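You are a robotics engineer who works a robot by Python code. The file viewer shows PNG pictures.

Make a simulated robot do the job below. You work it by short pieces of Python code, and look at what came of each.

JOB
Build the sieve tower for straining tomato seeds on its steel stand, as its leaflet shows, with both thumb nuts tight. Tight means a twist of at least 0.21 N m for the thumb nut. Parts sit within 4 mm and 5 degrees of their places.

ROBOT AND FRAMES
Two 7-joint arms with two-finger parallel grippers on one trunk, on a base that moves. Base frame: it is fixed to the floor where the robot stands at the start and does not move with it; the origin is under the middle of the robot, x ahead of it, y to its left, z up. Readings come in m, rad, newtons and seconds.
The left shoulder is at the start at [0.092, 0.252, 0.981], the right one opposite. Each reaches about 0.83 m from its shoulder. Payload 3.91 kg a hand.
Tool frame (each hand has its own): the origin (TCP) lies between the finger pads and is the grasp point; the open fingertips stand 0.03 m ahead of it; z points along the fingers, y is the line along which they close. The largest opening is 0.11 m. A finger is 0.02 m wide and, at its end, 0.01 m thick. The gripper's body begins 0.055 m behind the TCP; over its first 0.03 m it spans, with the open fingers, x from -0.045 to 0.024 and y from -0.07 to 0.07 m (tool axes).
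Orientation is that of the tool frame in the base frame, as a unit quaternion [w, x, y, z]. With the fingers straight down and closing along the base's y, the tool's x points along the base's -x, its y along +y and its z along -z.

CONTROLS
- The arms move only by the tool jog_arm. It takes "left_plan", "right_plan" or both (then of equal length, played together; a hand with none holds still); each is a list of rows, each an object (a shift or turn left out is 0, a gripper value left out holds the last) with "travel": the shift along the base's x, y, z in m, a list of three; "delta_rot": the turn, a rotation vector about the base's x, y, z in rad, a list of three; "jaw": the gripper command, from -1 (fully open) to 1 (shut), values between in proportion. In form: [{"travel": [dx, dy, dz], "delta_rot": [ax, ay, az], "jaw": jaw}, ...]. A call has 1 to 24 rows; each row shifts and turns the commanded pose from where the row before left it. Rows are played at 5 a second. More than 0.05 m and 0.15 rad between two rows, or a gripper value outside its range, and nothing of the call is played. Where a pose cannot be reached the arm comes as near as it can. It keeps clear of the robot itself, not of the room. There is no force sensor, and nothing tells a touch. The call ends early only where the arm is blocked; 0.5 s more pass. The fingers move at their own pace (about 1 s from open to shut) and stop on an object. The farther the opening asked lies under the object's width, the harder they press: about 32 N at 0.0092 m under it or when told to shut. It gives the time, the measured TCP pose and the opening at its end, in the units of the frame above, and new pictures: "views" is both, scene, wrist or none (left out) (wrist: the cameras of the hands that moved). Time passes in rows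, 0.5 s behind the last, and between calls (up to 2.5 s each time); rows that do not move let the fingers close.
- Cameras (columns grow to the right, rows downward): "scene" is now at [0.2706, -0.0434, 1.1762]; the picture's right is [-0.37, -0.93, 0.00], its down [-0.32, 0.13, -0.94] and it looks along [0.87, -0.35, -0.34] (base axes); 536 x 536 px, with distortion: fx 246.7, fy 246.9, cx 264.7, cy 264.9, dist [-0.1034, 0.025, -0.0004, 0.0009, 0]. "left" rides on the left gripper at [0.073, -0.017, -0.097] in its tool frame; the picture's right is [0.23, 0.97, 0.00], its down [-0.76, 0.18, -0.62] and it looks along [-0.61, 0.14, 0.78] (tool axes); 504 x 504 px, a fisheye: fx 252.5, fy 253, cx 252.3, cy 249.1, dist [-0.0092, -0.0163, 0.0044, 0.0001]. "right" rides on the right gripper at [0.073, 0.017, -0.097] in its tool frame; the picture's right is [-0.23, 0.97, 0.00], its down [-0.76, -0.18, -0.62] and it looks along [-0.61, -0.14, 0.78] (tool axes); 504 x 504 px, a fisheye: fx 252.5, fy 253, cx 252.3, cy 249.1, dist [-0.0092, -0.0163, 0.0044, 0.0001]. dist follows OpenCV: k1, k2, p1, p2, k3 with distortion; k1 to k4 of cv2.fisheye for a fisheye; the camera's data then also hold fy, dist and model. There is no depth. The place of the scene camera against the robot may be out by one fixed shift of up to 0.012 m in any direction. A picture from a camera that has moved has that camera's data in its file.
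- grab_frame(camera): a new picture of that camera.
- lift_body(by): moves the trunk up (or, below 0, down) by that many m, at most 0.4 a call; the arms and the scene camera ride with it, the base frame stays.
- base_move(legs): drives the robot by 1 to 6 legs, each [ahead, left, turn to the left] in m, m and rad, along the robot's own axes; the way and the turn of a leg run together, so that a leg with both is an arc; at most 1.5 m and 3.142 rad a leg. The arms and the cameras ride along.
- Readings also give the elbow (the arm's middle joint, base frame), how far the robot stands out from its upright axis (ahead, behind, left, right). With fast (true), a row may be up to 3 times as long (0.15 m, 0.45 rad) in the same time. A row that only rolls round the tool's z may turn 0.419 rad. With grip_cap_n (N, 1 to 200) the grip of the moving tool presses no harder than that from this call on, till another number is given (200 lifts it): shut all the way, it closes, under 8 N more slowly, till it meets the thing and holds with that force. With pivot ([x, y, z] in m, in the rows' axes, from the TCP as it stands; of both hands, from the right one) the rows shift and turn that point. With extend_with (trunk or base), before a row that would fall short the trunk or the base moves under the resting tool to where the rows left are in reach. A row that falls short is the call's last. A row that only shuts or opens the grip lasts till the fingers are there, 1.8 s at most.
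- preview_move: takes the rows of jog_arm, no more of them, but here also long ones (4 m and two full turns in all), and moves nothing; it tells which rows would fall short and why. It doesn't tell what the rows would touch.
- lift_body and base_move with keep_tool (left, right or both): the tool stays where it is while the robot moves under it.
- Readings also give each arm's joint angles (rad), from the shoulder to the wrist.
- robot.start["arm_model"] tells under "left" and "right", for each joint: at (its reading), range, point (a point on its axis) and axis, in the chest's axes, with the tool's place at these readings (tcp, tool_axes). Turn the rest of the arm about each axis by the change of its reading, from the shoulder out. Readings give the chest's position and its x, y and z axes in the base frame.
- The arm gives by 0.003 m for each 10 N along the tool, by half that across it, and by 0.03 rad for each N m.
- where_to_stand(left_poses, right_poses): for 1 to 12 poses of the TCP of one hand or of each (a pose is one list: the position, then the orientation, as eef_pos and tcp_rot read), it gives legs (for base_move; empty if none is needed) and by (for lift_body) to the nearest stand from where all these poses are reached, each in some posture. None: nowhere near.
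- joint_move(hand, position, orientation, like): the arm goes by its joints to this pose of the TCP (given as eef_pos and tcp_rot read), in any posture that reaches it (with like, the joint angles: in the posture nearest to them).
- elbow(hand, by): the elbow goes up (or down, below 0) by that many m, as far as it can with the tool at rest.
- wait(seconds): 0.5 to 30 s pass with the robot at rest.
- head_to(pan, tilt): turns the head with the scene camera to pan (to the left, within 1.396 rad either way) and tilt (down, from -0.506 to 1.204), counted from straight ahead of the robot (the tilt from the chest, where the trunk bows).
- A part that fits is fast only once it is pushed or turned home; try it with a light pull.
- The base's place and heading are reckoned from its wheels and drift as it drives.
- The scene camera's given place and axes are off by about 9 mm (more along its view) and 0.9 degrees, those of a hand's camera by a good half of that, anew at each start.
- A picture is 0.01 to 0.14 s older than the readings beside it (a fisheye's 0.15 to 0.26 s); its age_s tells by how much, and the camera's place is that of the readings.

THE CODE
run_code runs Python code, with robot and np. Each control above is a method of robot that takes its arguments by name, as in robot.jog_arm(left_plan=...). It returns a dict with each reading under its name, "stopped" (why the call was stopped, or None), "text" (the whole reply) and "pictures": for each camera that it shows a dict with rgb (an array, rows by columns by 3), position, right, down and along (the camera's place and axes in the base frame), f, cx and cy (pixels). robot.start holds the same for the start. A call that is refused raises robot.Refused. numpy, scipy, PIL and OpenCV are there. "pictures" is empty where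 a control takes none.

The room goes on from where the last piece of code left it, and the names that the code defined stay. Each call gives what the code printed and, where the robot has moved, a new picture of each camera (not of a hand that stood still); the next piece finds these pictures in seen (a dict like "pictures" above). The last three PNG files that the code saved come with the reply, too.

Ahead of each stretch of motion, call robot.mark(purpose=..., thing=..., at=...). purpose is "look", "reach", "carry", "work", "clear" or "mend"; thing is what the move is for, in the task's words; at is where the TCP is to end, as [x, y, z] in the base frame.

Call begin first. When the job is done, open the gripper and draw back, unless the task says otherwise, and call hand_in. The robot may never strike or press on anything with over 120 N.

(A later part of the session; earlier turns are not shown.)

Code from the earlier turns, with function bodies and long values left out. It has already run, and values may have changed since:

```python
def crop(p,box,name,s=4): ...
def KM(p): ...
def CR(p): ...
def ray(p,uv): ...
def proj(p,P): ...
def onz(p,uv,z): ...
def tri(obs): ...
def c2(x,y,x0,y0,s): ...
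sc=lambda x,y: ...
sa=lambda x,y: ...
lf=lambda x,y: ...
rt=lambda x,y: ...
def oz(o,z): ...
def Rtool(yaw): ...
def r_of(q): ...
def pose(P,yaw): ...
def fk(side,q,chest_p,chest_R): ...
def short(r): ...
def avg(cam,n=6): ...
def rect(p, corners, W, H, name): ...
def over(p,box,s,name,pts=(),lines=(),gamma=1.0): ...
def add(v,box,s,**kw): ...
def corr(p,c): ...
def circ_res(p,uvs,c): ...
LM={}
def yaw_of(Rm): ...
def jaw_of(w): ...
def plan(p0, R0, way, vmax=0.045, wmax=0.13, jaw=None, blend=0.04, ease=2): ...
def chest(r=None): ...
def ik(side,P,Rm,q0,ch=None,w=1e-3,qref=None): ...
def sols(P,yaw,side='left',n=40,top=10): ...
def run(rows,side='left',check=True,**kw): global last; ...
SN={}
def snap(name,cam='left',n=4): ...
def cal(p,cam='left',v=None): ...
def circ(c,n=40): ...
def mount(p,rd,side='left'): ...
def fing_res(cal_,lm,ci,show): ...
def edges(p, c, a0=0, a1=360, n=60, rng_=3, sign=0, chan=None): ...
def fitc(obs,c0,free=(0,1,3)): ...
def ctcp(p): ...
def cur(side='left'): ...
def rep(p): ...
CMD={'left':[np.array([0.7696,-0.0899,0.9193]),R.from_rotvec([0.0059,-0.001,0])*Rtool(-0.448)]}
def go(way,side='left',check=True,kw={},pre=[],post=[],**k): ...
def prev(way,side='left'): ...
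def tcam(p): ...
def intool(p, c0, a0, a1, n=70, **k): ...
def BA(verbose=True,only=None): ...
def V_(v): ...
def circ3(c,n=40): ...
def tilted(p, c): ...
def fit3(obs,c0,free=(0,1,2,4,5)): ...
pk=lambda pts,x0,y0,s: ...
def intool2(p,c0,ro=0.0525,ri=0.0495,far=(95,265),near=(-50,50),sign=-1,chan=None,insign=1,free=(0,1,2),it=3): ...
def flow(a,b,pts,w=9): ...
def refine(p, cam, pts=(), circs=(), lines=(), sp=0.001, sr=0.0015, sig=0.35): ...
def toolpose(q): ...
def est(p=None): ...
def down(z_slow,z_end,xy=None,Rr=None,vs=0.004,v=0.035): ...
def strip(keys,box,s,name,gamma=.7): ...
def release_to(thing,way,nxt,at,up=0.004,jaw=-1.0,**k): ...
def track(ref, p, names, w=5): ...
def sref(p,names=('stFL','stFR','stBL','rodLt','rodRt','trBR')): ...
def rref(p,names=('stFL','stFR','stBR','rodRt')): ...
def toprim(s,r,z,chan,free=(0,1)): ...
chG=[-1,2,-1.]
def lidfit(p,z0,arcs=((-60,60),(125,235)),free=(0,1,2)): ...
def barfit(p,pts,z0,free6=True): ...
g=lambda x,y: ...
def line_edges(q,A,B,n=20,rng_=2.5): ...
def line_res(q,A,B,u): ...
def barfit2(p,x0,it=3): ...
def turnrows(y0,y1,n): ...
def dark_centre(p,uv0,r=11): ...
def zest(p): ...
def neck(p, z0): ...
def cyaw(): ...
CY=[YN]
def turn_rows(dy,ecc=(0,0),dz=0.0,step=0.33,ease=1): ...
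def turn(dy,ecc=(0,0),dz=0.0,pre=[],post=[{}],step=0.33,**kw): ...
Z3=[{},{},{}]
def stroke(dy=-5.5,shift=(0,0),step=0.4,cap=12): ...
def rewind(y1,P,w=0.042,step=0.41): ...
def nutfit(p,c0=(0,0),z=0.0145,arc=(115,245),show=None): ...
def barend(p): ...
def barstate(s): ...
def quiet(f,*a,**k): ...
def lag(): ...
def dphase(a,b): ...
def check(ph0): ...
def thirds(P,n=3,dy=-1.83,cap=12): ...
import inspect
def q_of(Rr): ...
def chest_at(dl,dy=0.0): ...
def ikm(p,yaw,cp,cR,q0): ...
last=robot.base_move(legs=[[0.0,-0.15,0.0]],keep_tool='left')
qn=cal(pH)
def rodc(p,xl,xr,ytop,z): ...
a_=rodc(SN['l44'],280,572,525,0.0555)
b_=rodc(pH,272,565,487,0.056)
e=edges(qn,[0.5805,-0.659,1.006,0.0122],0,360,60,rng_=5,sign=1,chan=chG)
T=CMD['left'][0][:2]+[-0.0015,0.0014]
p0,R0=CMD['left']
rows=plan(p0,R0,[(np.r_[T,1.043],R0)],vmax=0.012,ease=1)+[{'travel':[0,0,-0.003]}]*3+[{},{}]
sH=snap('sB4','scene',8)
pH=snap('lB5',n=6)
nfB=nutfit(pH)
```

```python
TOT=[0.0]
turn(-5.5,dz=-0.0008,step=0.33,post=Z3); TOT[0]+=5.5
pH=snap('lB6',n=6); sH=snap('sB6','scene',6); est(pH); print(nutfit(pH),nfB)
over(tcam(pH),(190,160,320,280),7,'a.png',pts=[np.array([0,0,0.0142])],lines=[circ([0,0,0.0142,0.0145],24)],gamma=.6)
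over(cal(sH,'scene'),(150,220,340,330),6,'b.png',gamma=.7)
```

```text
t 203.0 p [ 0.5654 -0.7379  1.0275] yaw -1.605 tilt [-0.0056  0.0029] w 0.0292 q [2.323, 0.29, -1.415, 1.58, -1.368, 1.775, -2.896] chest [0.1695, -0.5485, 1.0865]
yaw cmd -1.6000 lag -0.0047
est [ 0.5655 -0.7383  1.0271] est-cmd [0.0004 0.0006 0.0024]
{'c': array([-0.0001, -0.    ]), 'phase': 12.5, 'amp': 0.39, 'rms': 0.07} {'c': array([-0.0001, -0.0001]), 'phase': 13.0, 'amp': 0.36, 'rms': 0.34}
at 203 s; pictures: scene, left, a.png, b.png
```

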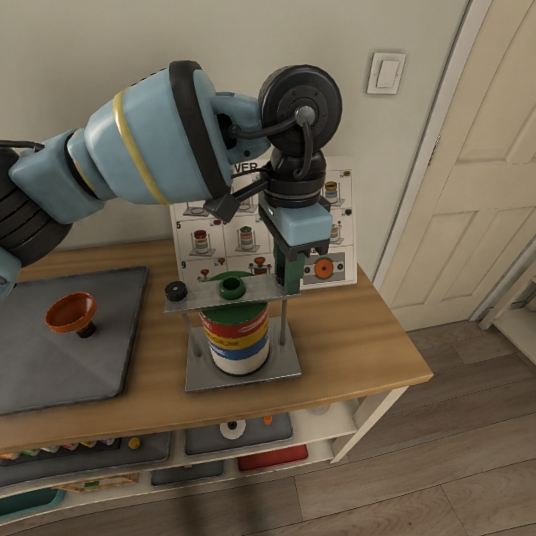

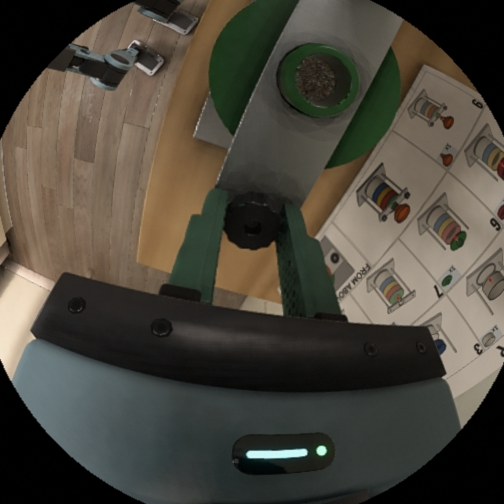

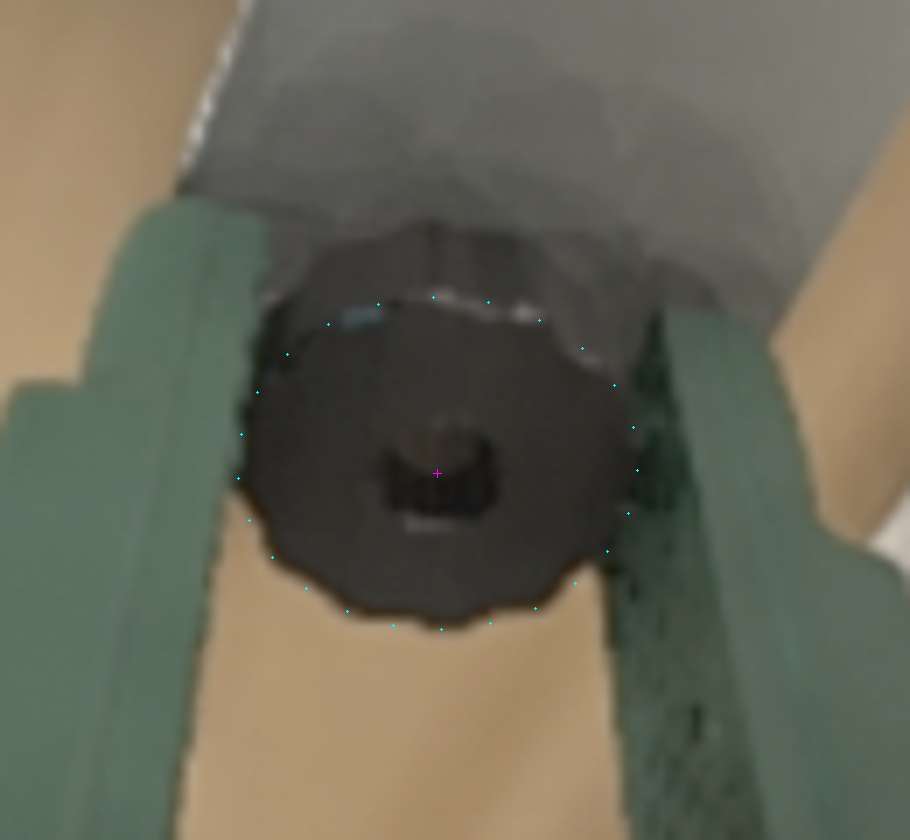

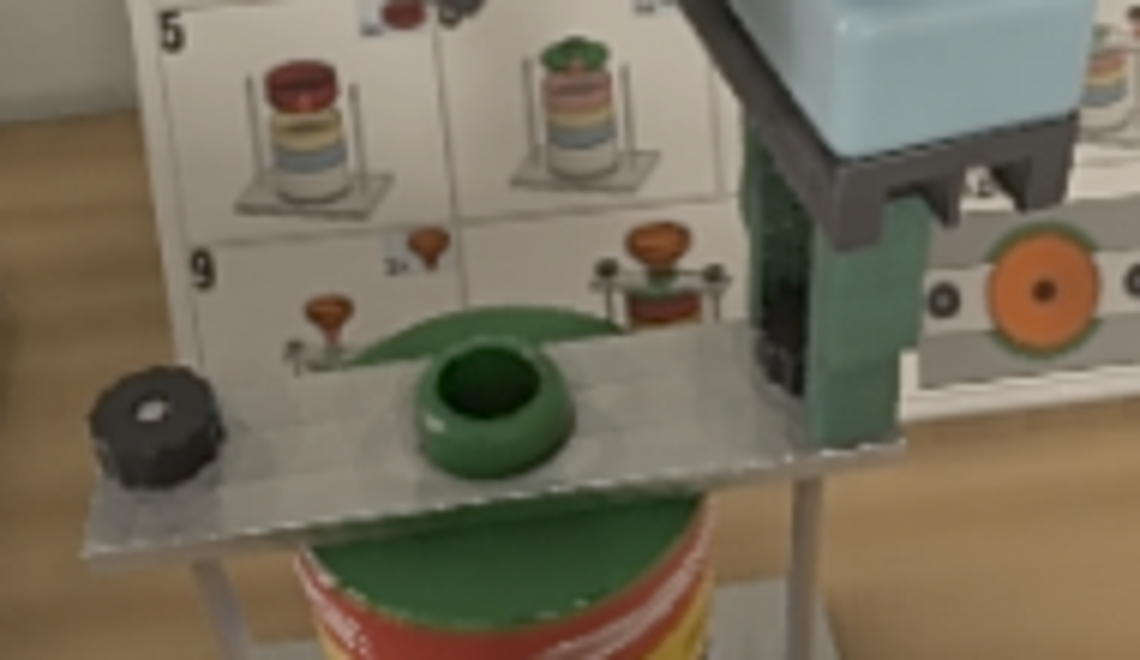

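```python
PB=np.r_[CMD['left'][0][:2],1.0262]
rewind(3.9,PB); pH=snap('lB7',n=6); est(pH); nf=nutfit(pH); print(nf)
assert np.abs(nf['c']).max()<0.002
stroke(-5.5); TOT[0]+=5.5
pH=snap('lB8',n=6); est(pH); print(nutfit(pH))
PB[2]=1.026
rewind(3.9,PB); pH=snap('lB9',n=6); est(pH); nf=nutfit(pH); print(nf)
assert np.abs(nf['c']).max()<0.002
stroke(-5.5); TOT[0]+=5.5
pH=snap('lB10',n=6); sH=snap('sB10','scene',6); est(pH); print(nutfit(pH))
strip(['lB7','lB8','lB9','lB10'],(205,170,305,270),3,'a.png',.6)
over(cal(sH,'scene'),(150,220,340,330),6,'b.png',gamma=.7)
```

```text
t 203.6 p [ 0.5657 -0.7393  1.0249] yaw -1.608 tilt [-0.0028  0.0029] w 0.0422 q [2.321, 0.291, -1.415, 1.581, -1.37, 1.773, -2.896] chest [0.1697, -0.5485, 1.0865]
t 207.3 p [ 0.5659 -0.7369  1.0271] yaw -2.385 tilt [-0.0026  0.0011] w 0.0422 q [2.712, 0.25, -1.939, 1.581, -0.988, 1.393, 2.454] chest [0.1691, -0.5475, 1.0888]
est [ 0.5659 -0.7371  1.0271] est-cmd [0.0007 0.0018 0.0009]
{'c': array([ 0.    , -0.0002]), 'phase': -3.1, 'amp': 0.43, 'rms': 0.56}
t 209.0 p [ 0.566  -0.737   1.0271] yaw -2.384 tilt [-0.0026  0.0011] w 0.0285 q [2.712, 0.248, -1.939, 1.581, -0.988, 1.393, 2.456] chest [0.1691, -0.5475, 1.0888]
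t 212.8 p [ 0.5657 -0.7377  1.026 ] yaw -1.602 tilt [-0.0028  0.0029] w 0.0285 q [2.325, 0.29, -1.414, 1.58, -1.367, 1.778, -2.89] chest [0.1693, -0.5487, 1.086]
yaw cmd -1.6000 lag -0.0019
est [ 0.5654 -0.7381  1.0265] est-cmd [0.0002 0.0008 0.0014]
{'c': array([ 0.0002, -0.0001]), 'phase': -1.6, 'amp': 0.38, 'rms': 0.07}
t 213.4 p [ 0.5657 -0.7377  1.026 ] yaw -1.602 tilt [-0.0028  0.0029] w 0.0428 q [2.325, 0.29, -1.414, 1.58, -1.367, 1.778, -2.892] chest [0.1693, -0.5486, 1.086]
t 217.1 p [ 0.565  -0.7388  1.027 ] yaw -2.382 tilt [-0.0037 -0.0015] w 0.0428 q [2.728, 0.248, -1.943, 1.581, -0.977, 1.393, 2.45] chest [0.1694, -0.5486, 1.0858]
est [ 0.5649 -0.7384  1.0273] est-cmd [-0.0003  0.0005  0.0013]
{'c': array([ 0.0009, -0.0003]), 'phase': 13.4, 'amp': 0.38, 'rms': 0.67}
t 218.8 p [ 0.565  -0.7389  1.027 ] yaw -2.384 tilt [-0.0037 -0.0015] w 0.0294 q [2.728, 0.248, -1.943, 1.581, -0.977, 1.393, 2.45] chest [0.1693, -0.5487, 1.0858]
t 222.9 p [ 0.5653 -0.7385  1.0252] yaw -1.602 tilt [-0.0057  0.0001] w 0.0294 q [2.309, 0.288, -1.388, 1.581, -1.384, 1.798, -2.885] chest [0.1692, -0.5473, 1.0843]
yaw cmd -1.6000 lag -0.0019
est [ 0.5649 -0.7378  1.0258] est-cmd [-0.0003  0.001   0.0009]
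{'c': array([ 0.0009, -0.0003]), 'phase': 13.0, 'amp': 0.4, 'rms': 0.1}
at 223 s; pictures: scene, a.png, b.png
```

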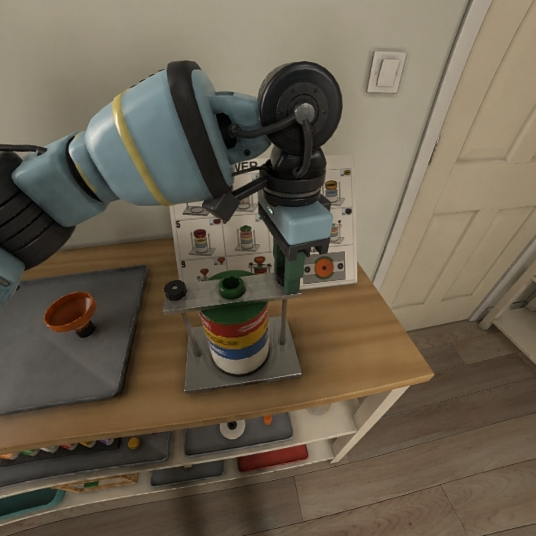

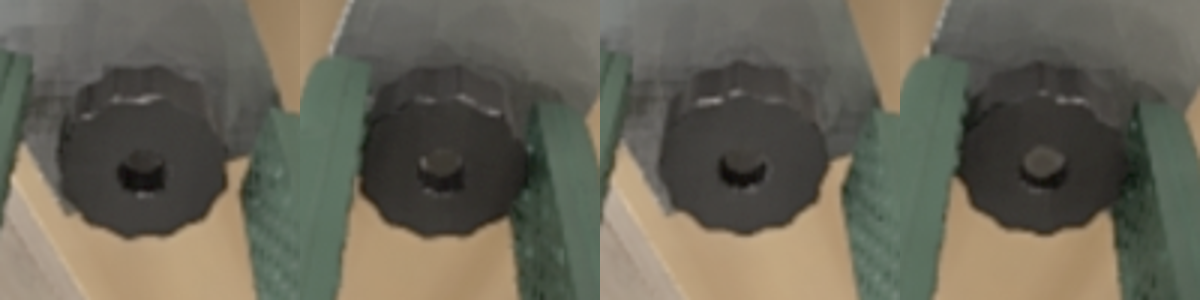

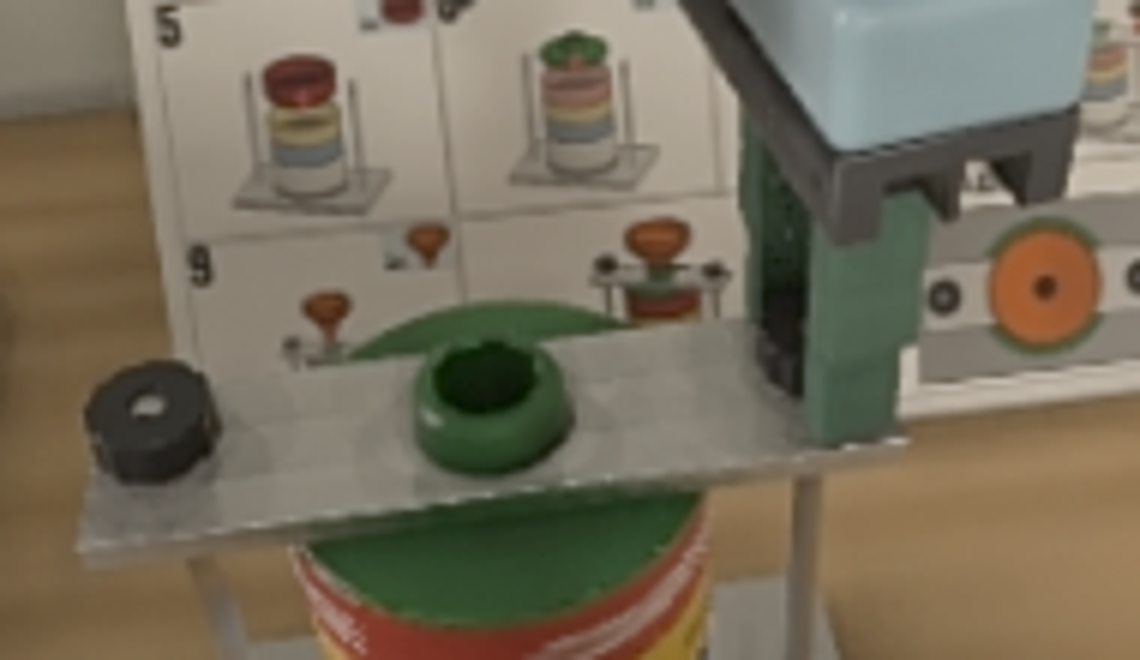

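```python
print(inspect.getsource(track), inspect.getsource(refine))
for k in ('s_post','sB3','sB6','sB10'):
    try: print(k,barstate(SN[k]))
    except Exception as e: print(k,e)
q=cal(SN['sB10'],'scene')
over(q,(150,255,330,410),6,'a.png',pts=[LM[k] for k in ('stFL','stFR','stBL','stBR')],gamma=.7)
```

```text
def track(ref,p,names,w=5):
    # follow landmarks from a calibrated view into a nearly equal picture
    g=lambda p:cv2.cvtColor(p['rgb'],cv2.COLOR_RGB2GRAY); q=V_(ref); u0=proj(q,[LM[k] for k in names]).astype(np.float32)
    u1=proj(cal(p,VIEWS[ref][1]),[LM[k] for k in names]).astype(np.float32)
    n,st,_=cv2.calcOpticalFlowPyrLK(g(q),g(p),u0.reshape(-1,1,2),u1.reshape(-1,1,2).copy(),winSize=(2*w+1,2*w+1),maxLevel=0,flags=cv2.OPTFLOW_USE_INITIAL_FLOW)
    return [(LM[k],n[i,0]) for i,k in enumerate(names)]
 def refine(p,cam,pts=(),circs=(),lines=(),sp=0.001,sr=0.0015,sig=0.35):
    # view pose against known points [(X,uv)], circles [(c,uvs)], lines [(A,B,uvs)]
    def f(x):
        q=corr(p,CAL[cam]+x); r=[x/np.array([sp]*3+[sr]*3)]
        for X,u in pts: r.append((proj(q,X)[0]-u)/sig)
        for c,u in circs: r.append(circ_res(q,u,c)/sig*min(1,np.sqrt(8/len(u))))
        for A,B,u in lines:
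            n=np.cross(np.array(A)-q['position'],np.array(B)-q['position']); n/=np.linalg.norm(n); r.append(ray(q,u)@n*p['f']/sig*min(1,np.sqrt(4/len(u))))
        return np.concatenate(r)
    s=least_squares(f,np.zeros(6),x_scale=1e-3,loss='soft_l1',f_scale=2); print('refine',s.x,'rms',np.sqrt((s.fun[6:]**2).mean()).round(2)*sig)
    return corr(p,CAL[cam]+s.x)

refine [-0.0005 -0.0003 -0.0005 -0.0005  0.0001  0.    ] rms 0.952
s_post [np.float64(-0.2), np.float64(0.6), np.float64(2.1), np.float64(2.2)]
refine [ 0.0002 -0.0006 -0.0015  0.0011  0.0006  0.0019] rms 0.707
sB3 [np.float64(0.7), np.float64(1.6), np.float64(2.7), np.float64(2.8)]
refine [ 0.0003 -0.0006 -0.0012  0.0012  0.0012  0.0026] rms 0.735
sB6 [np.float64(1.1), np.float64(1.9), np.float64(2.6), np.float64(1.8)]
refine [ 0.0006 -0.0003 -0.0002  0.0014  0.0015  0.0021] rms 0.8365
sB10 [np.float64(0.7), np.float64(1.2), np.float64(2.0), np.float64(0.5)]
at 223 s; pictures: a.png
```

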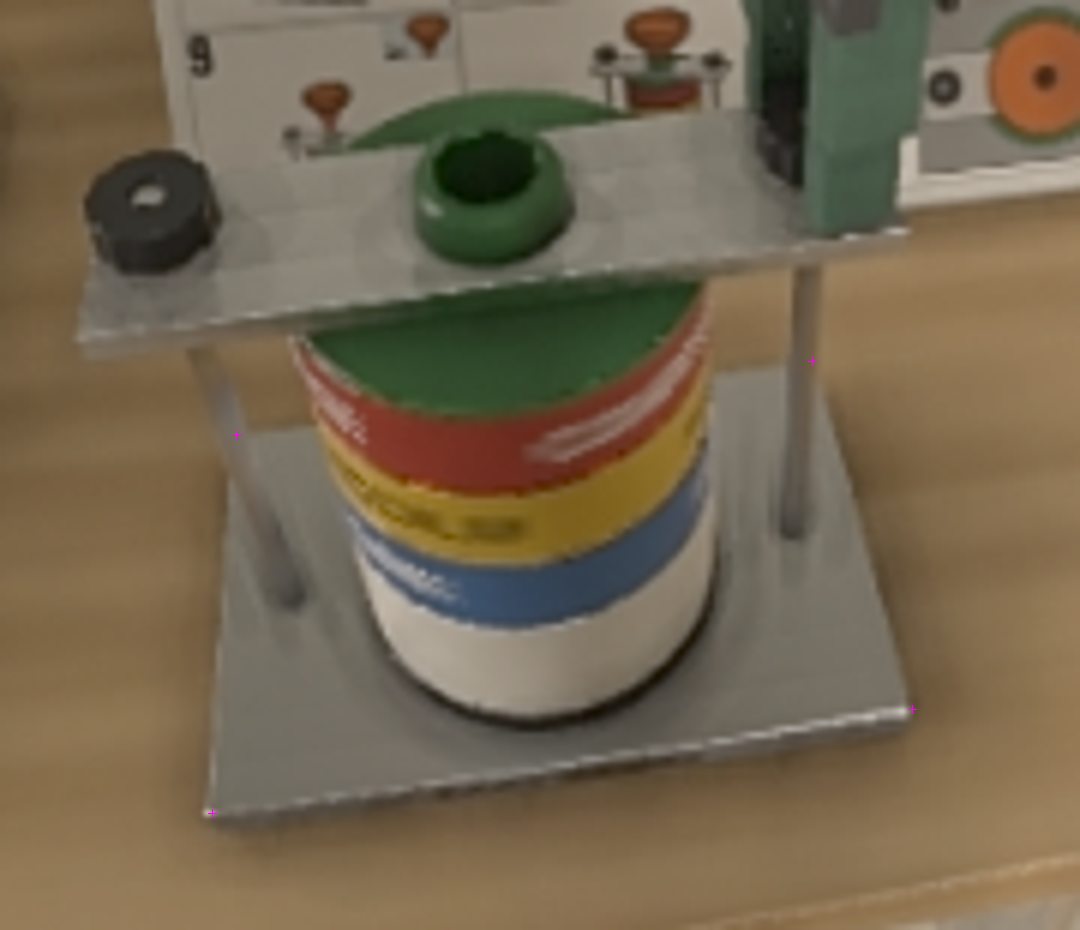

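```python
PB=np.r_[CMD['left'][0][:2]+[0.0002,0.0002],1.0248]
rewind(3.9,PB); pH=snap('lB11',n=6); est(pH); nf=nutfit(pH); print(nf)
assert np.abs(nf['c']).max()<0.0022
stroke(-5.5); TOT[0]+=5.5
pH=snap('lB12',n=6); sH=snap('sB12','scene',6); est(pH); print(nutfit(pH)); print(barstate(sH))
strip(['lB11','lB12','l68'],(205,170,305,270),4,'a.png',.6)
over(cal(sH,'scene'),(150,220,340,330),6,'b.png',gamma=.7)
```

```text
t 223.5 p [ 0.5653 -0.7385  1.0252] yaw -1.599 tilt [-0.0057  0.0001] w 0.0423 q [2.309, 0.288, -1.388, 1.581, -1.384, 1.798, -2.882] chest [0.1692, -0.5473, 1.0843]
t 227.2 p [ 0.5649 -0.7383  1.0255] yaw -2.384 tilt [-0.0033  0.003 ] w 0.0423 q [2.707, 0.255, -1.913, 1.58, -1.0, 1.412, 2.464] chest [0.1692, -0.5474, 1.0842]
est [ 0.5648 -0.7384  1.026 ] est-cmd [-0.0006  0.0003  0.0012]
{'c': array([ 0.0019, -0.0006]), 'phase': -2.9, 'amp': 0.41, 'rms': 0.61}
t 228.9 p [ 0.5649 -0.7382  1.0254] yaw -2.384 tilt [-0.0033  0.003 ] w 0.0287 q [2.707, 0.255, -1.913, 1.581, -1.0, 1.412, 2.464] chest [0.1692, -0.5474, 1.0842]
t 233.2 p [ 0.566  -0.7385  1.024 ] yaw -1.605 tilt [-0.0043 -0.0013] w 0.0287 q [2.286, 0.284, -1.37, 1.585, -1.405, 1.808, -2.883] chest [0.1696, -0.5485, 1.0867]
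yaw cmd -1.6000 lag -0.0047
est [ 0.5655 -0.7385  1.0245] est-cmd [0.0001 0.0002 0.0008]
{'c': array([ 0.0013, -0.0002]), 'phase': -1.7, 'amp': 0.35, 'rms': 0.09}
refine [ 0.0003 -0.0006 -0.0011  0.0009  0.0018  0.003 ] rms 1.6694999999999998
[np.float64(0.3), np.float64(0.1), np.float64(0.3), np.float64(-2.6)]
at 233 s; pictures: scene, a.png, b.png
```

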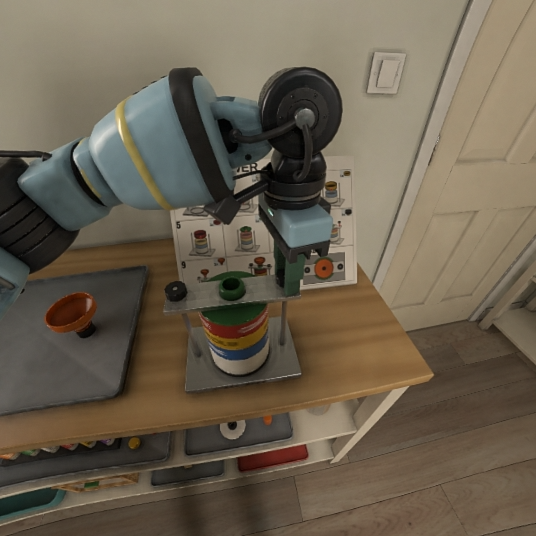

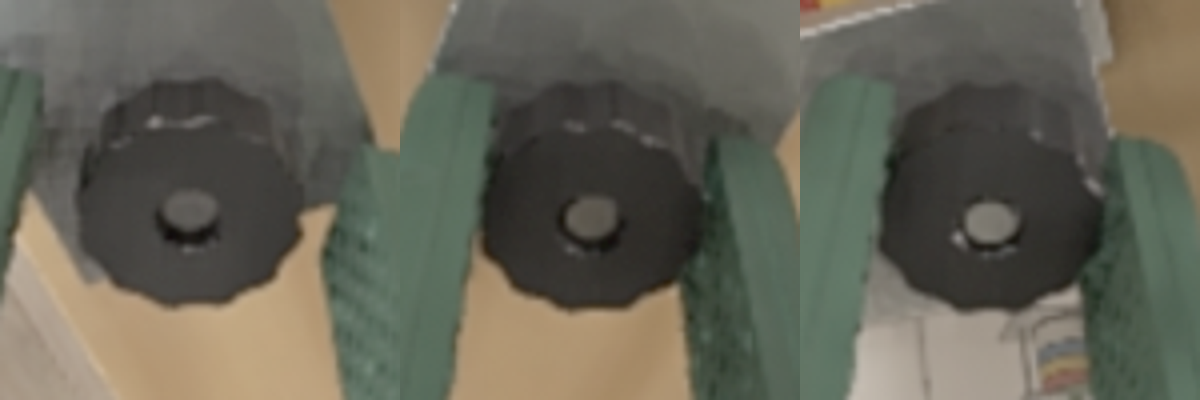

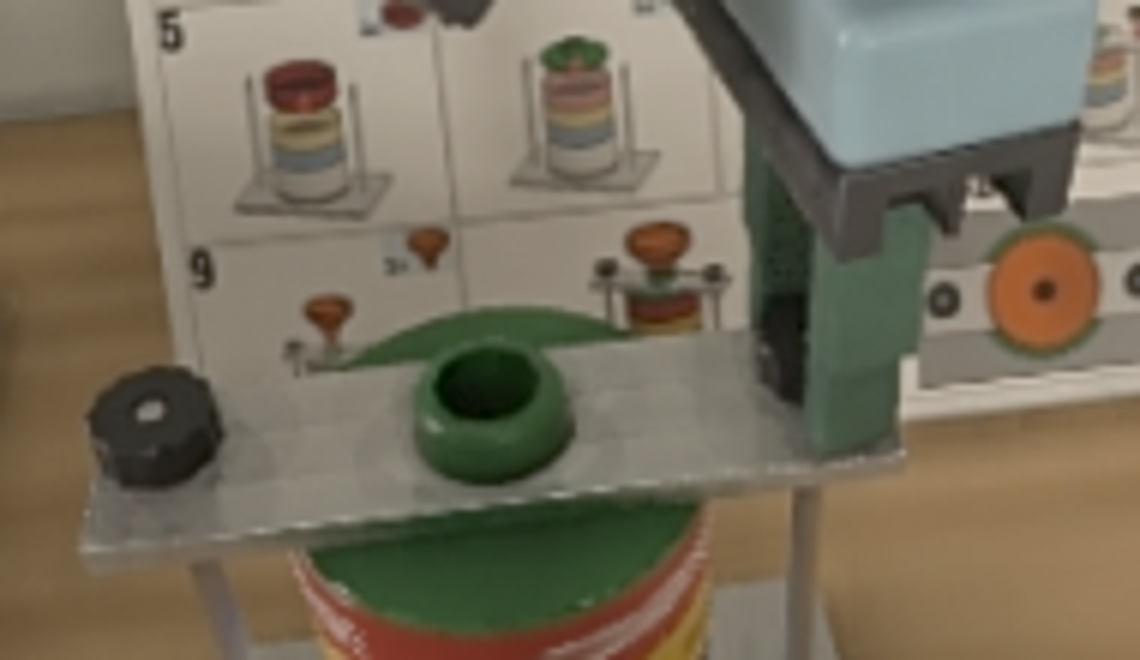

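```python
def chk(name,ph0=None):
    p=snap('l'+name,n=8); s=snap('s'+name,'scene',4); nf=nutfit(p)
    w=lambda a:(a-CY[0]+np.pi)%(2*np.pi)-np.pi
    l1=lag(); l2=w(yaw_of(ctcp(p)[1].as_matrix())); l3=w(yaw_of(fk('left',last['left_joint angles'],*chest())[1]))
    print(name,'tot %.2f'%TOT[0],nf,'slip',None if ph0 is None else round(dphase(nf['phase'],ph0),1),'lag %.4f %.4f %.4f'%(l1,l2,l3),'w',last['left_grip_width'],'pos',np.round(np.array(last['left_eef_pos'])-CMD['left'][0],4))
    return nf,(l1+l2+l3)/3
PB=np.r_[CMD['left'][0][:2]+[0.0003,0.0003],1.0236]
quiet(rewind,3.9,PB)
quiet(run,[{'jaw':1.0}],check=False,grip_cap_n=12)
nf0,lg=chk('B13'); ph=nf0['phase']
quiet(turn,-2.0,dz=-0.0004,step=0.35,post=Z3); TOT[0]+=2.0
nf,lg=chk('B14',ph)
strip(['lB13','lB14'],(205,170,305,270),5,'a.png',.6)
```

```text
B13 tot 22.00 {'c': array([ 0.0012, -0.0003]), 'phase': 13.8, 'amp': 0.42, 'rms': 0.11} slip None lag -0.0030 -0.0029 -0.0013 w 0.0291 pos [-0.0002 -0.0003  0.0015]
B14 tot 24.00 {'c': array([ 0.0007, -0.0001]), 'phase': 11.1, 'amp': 0.4, 'rms': 0.1} slip -2.7 lag -0.0066 -0.0057 -0.0057 w 0.029 pos [0.0008 0.0005 0.0015]
at 242 s; pictures: scene, left, a.png
```

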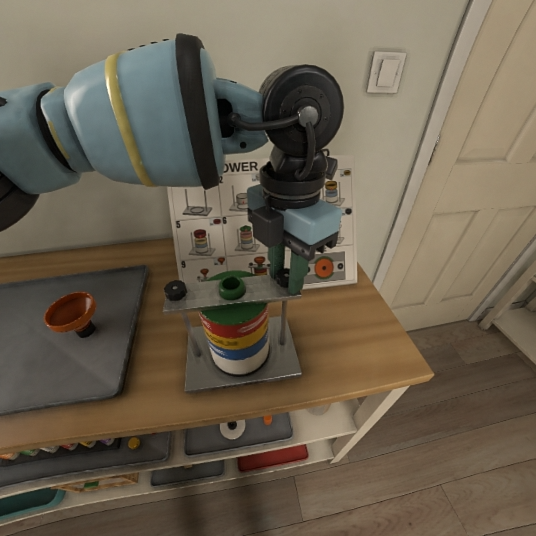

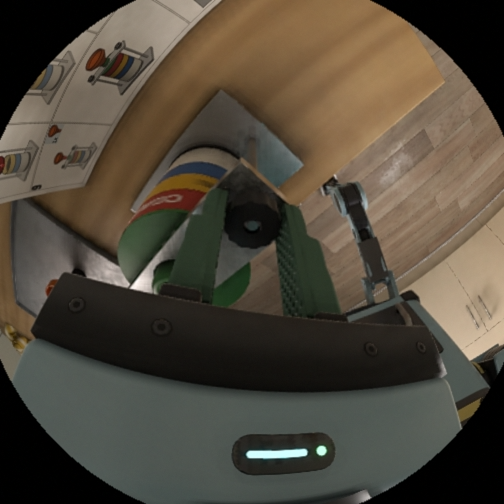

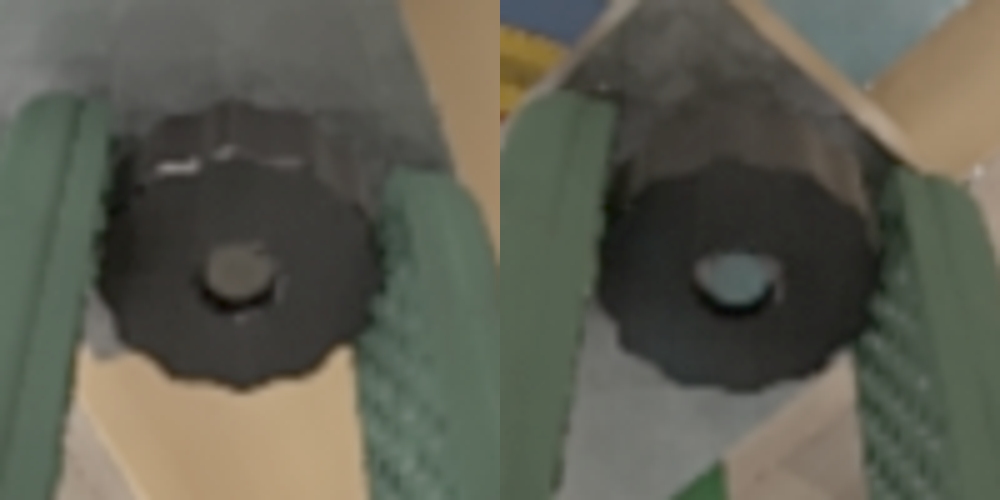

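```python
keys=['lB14']; K=[14]
def step(dy,ph,name='B',dz=True,**kw):
    K[0]+=1; quiet(turn,dy,dz=dy/(2*np.pi)*0.00125 if dz else 0.0,step=0.2,post=Z3,**kw); TOT[0]-=dy
    keys.append('l%s%d'%(name,K[0])); return chk('%s%d'%(name,K[0]),ph)
ph=nf['phase']
for i in range(6):
    nf,lg=step(-0.42,ph); d=dphase(nf['phase'],ph); ph=nf['phase']
    if abs(d)>3 or lg>0.002: break
strip(keys[-4:],(205,170,305,270),3,'a.png',.6)
over(cal(SN['sB%d'%K[0]],'scene'),(150,220,340,330),6,'b.png',gamma=.7)
```

```text
B15 tot 24.42 {'c': array([ 0.0007, -0.0004]), 'phase': 11.0, 'amp': 0.4, 'rms': 0.08} slip -0.1 lag -0.0011 -0.0020 0.0009 w 0.029 pos [0.0009 0.0005 0.0016]
B16 tot 24.84 {'c': array([ 0.0009, -0.0003]), 'phase': 8.2, 'amp': 0.41, 'rms': 0.08} slip -2.8 lag -0.0028 -0.0040 -0.0035 w 0.0293 pos [0.001  0.0007 0.0016]
B17 tot 25.26 {'c': array([ 0.0012, -0.0003]), 'phase': -0.4, 'amp': 0.35, 'rms': 0.06} slip -8.6 lag -0.0035 -0.0051 -0.0045 w 0.0286 pos [0.0013 0.0007 0.0016]
at 248 s; pictures: scene, left, a.png, b.png
```

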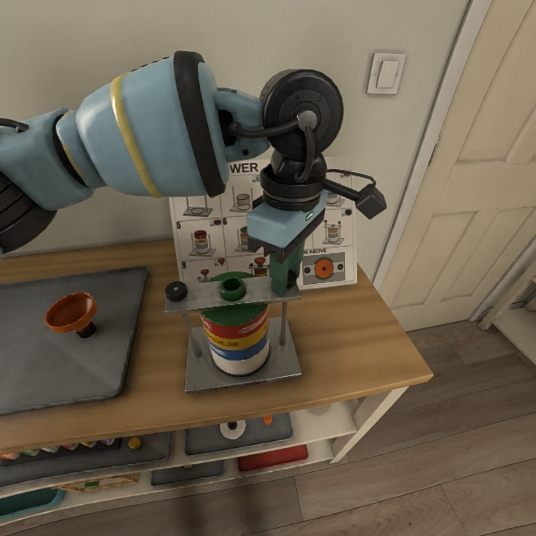

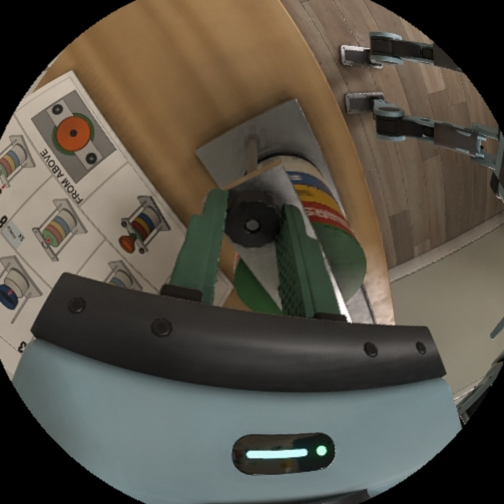

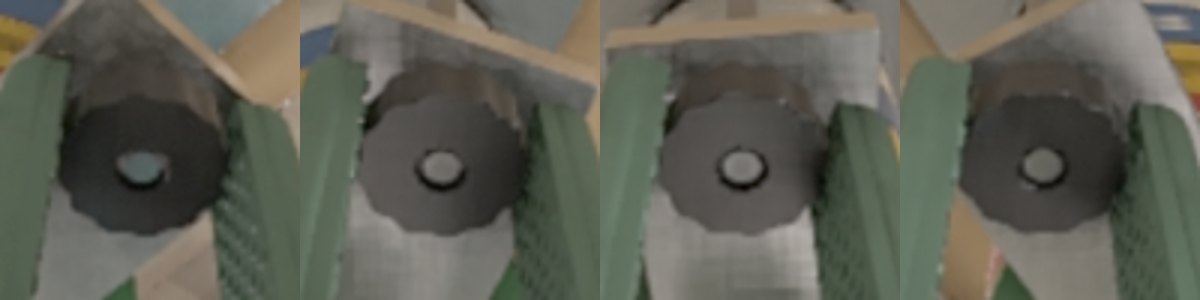

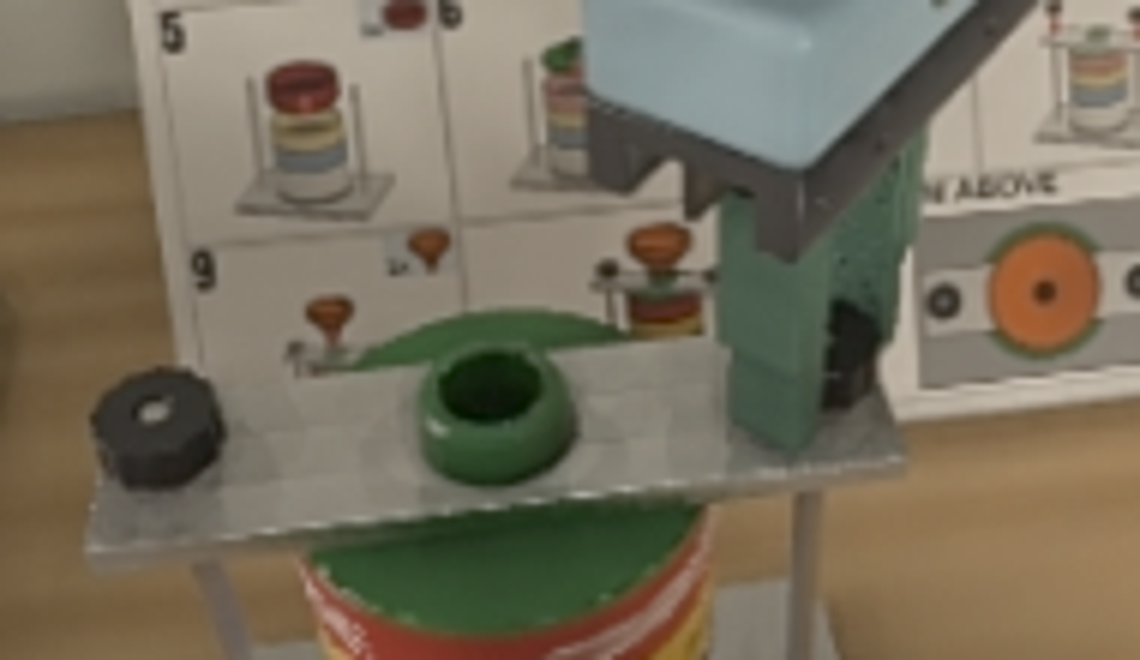

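```python
for i in range(2):
    nf,lg=step(-0.3,ph); d=dphase(nf['phase'],ph); ph=nf['phase']
    if abs(d)>5 or lg>0.003: break
strip(keys[-4:],(205,170,305,270),3,'a.png',.6)
over(cal(SN['sB%d'%K[0]],'scene'),(150,220,340,330),6,'b.png',gamma=.7)
```

```text
B18 tot 25.56 {'c': array([ 0.0012, -0.0003]), 'phase': -0.8, 'amp': 0.35, 'rms': 0.07} slip -0.4 lag 0.0018 0.0000 0.0008 w 0.0286 pos [-0.0001 -0.      0.0016]
B19 tot 25.86 {'c': array([ 0.0012, -0.0003]), 'phase': -1.4, 'amp': 0.29, 'rms': 0.19} slip -0.6 lag 0.0020 0.0024 0.0017 w 0.0286 pos [-0.0001 -0.0001  0.0016]
at 251 s; pictures: scene, left, a.png, b.png
```

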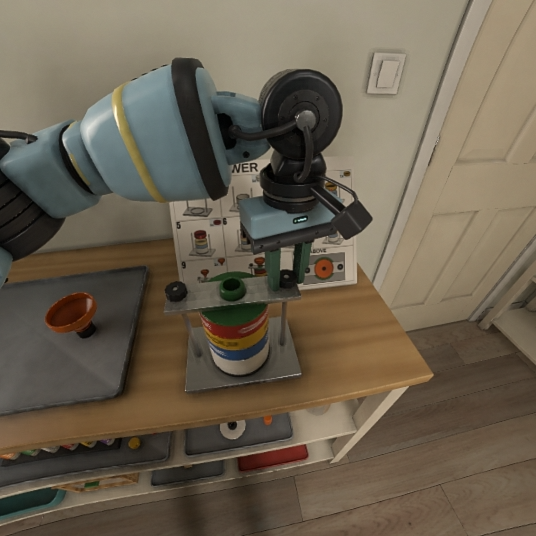

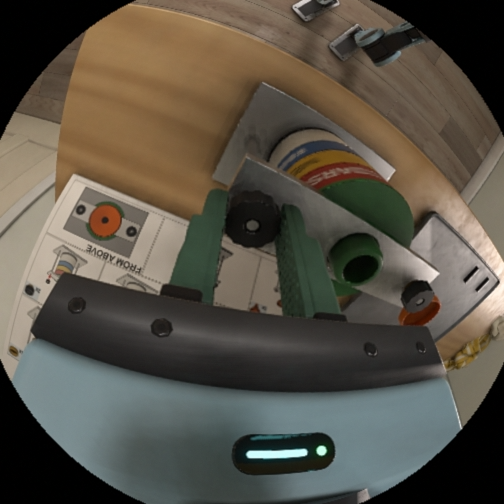

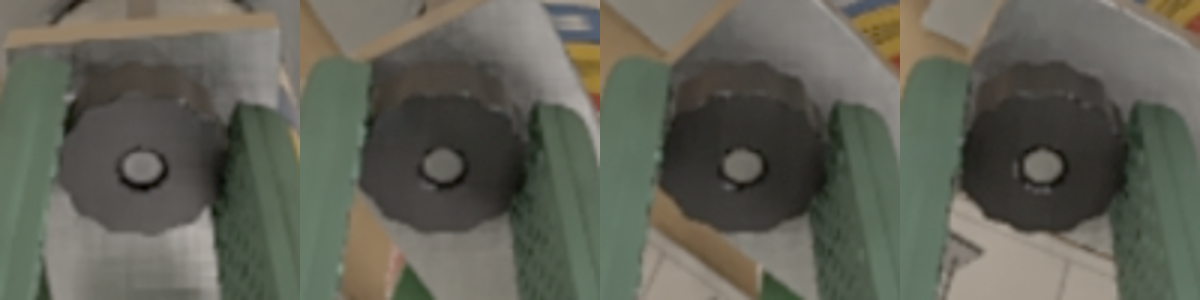

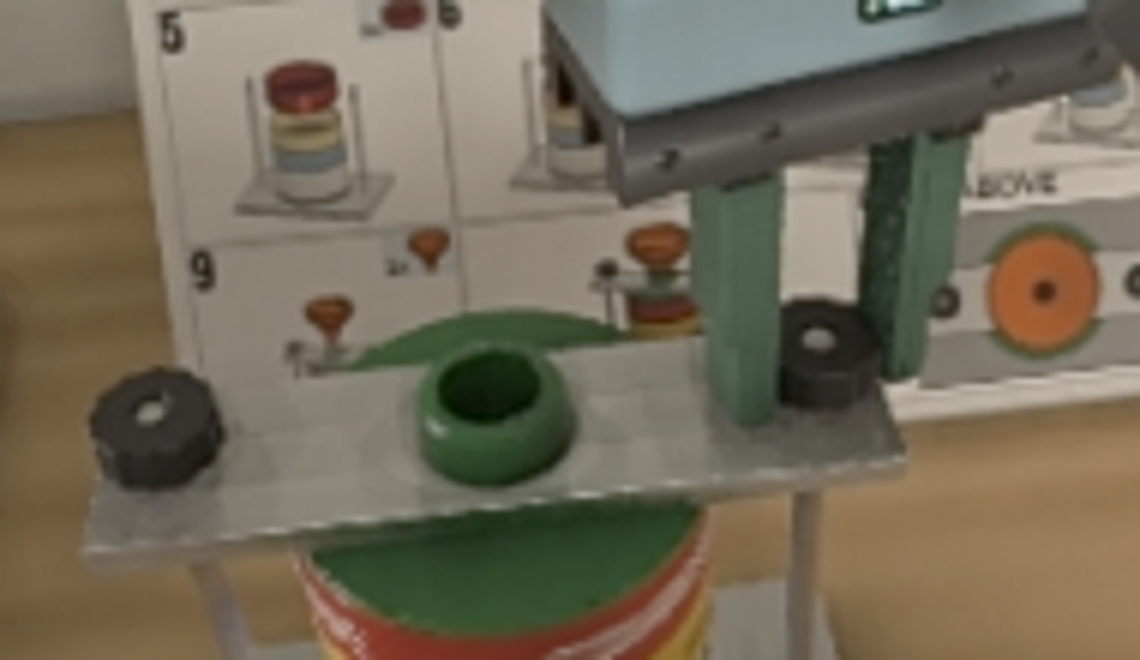

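```python
for i in range(4):
    nf,lg=step(-0.3,ph); d=dphase(nf['phase'],ph); ph=nf['phase']
    if abs(d)>3 or lg>0.009: break
strip(keys[-4:],(205,170,305,270),3,'a.png',.6)
over(cal(SN['sB%d'%K[0]],'scene'),(150,220,340,410),5,'b.png',gamma=.7)
```

```text
B20 tot 26.16 {'c': array([ 0.0008, -0.0003]), 'phase': -2.3, 'amp': 0.29, 'rms': 0.67} slip -0.9 lag -0.0006 0.0010 0.0001 w 0.0287 pos [-0.0003 -0.0003  0.0016]
B21 tot 26.46 {'c': array([ 0.001 , -0.0004]), 'phase': -3.6, 'amp': 0.45, 'rms': 0.52} slip -1.3 lag 0.0031 0.0029 0.0012 w 0.0287 pos [-0.0003 -0.0004  0.0017]
B22 tot 26.76 {'c': array([ 0.0015, -0.0003]), 'phase': -12.7, 'amp': 0.4, 'rms': 0.37} slip -9.1 lag -0.0002 0.0001 -0.0003 w 0.0295 pos [-0.0003 -0.0005  0.0022]
at 255 s; pictures: scene, left, a.png, b.png
```

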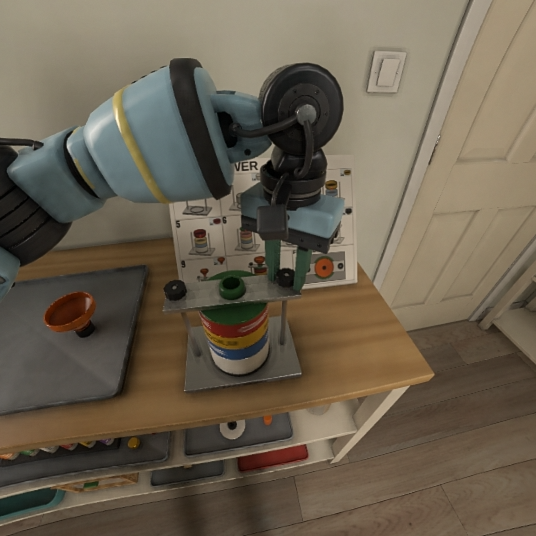

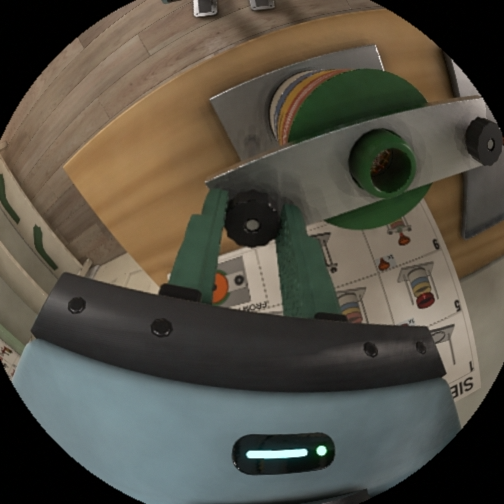

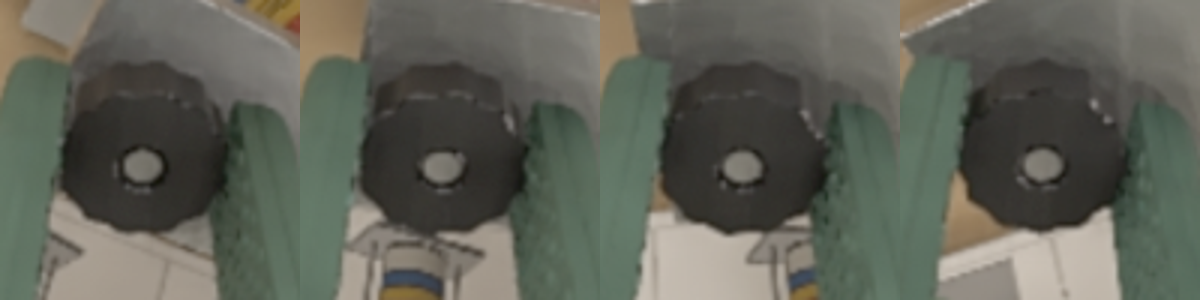

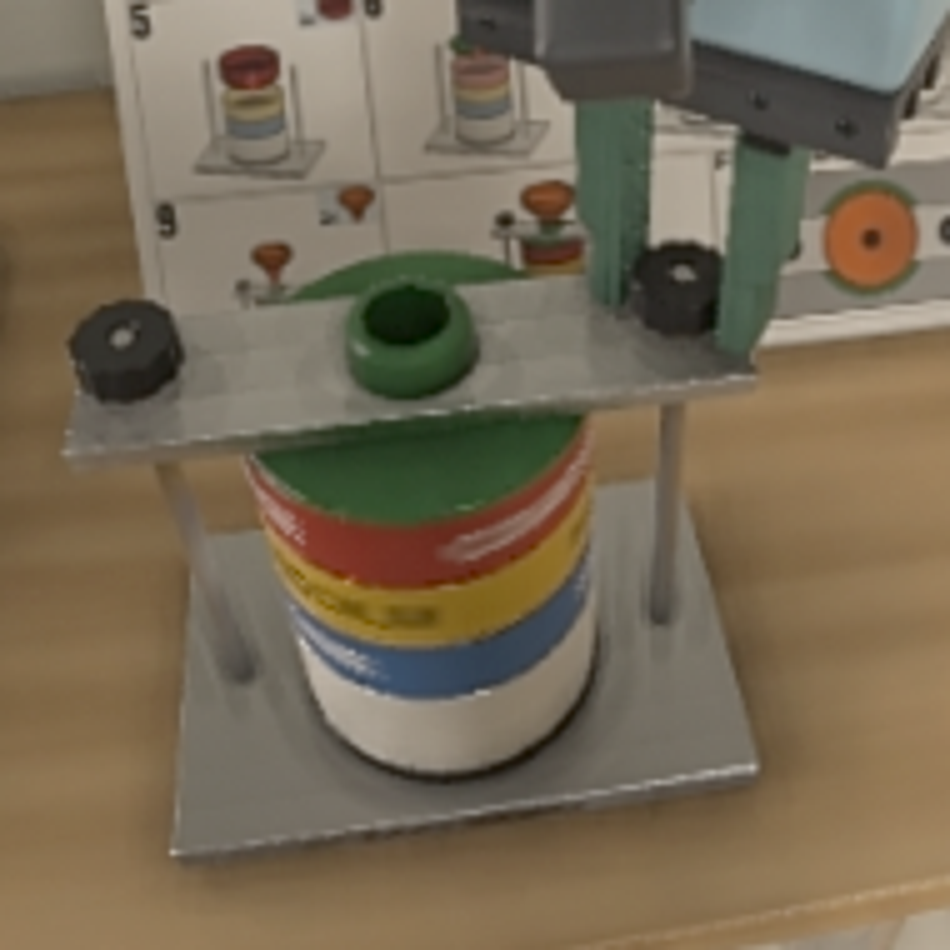

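```python
quiet(run,[{'jaw':1.0}],check=False,grip_cap_n=24)
K[0]+=1; keys.append('lB%d'%K[0]); nf,lg=chk('B%d'%K[0],ph); ph=nf['phase']
for i in range(2):
    nf,lg=step(-0.36,ph); d=dphase(nf['phase'],ph); ph=nf['phase']
    if lg>0.009: break
strip(keys[-4:],(205,170,305,270),3,'a.png',.6)
over(cal(SN['sB%d'%K[0]],'scene'),(150,220,340,410),5,'b.png',gamma=.7)
print(CY)
```

```text
B23 tot 26.76 {'c': array([ 0.0015, -0.0004]), 'phase': -12.7, 'amp': 0.41, 'rms': 0.24} slip 0.0 lag -0.0002 -0.0003 -0.0004 w 0.0291 pos [-0.0003 -0.0005  0.0022]
B24 tot 27.12 {'c': array([ 0.0016, -0.0004]), 'phase': -13.0, 'amp': 0.39, 'rms': 0.12} slip -0.3 lag 0.0046 0.0008 0.0016 w 0.0291 pos [-0.0004 -0.0002  0.0016]
B25 tot 27.48 {'c': array([ 0.0023, -0.0004]), 'phase': -1.5, 'amp': 0.3, 'rms': 0.12} slip 11.5 lag 0.0064 0.0078 0.0051 w 0.0283 pos [-0.0005 -0.0005  0.0022]
[-1.5799999999999996]
at 258 s; pictures: scene, left, a.png, b.png
```

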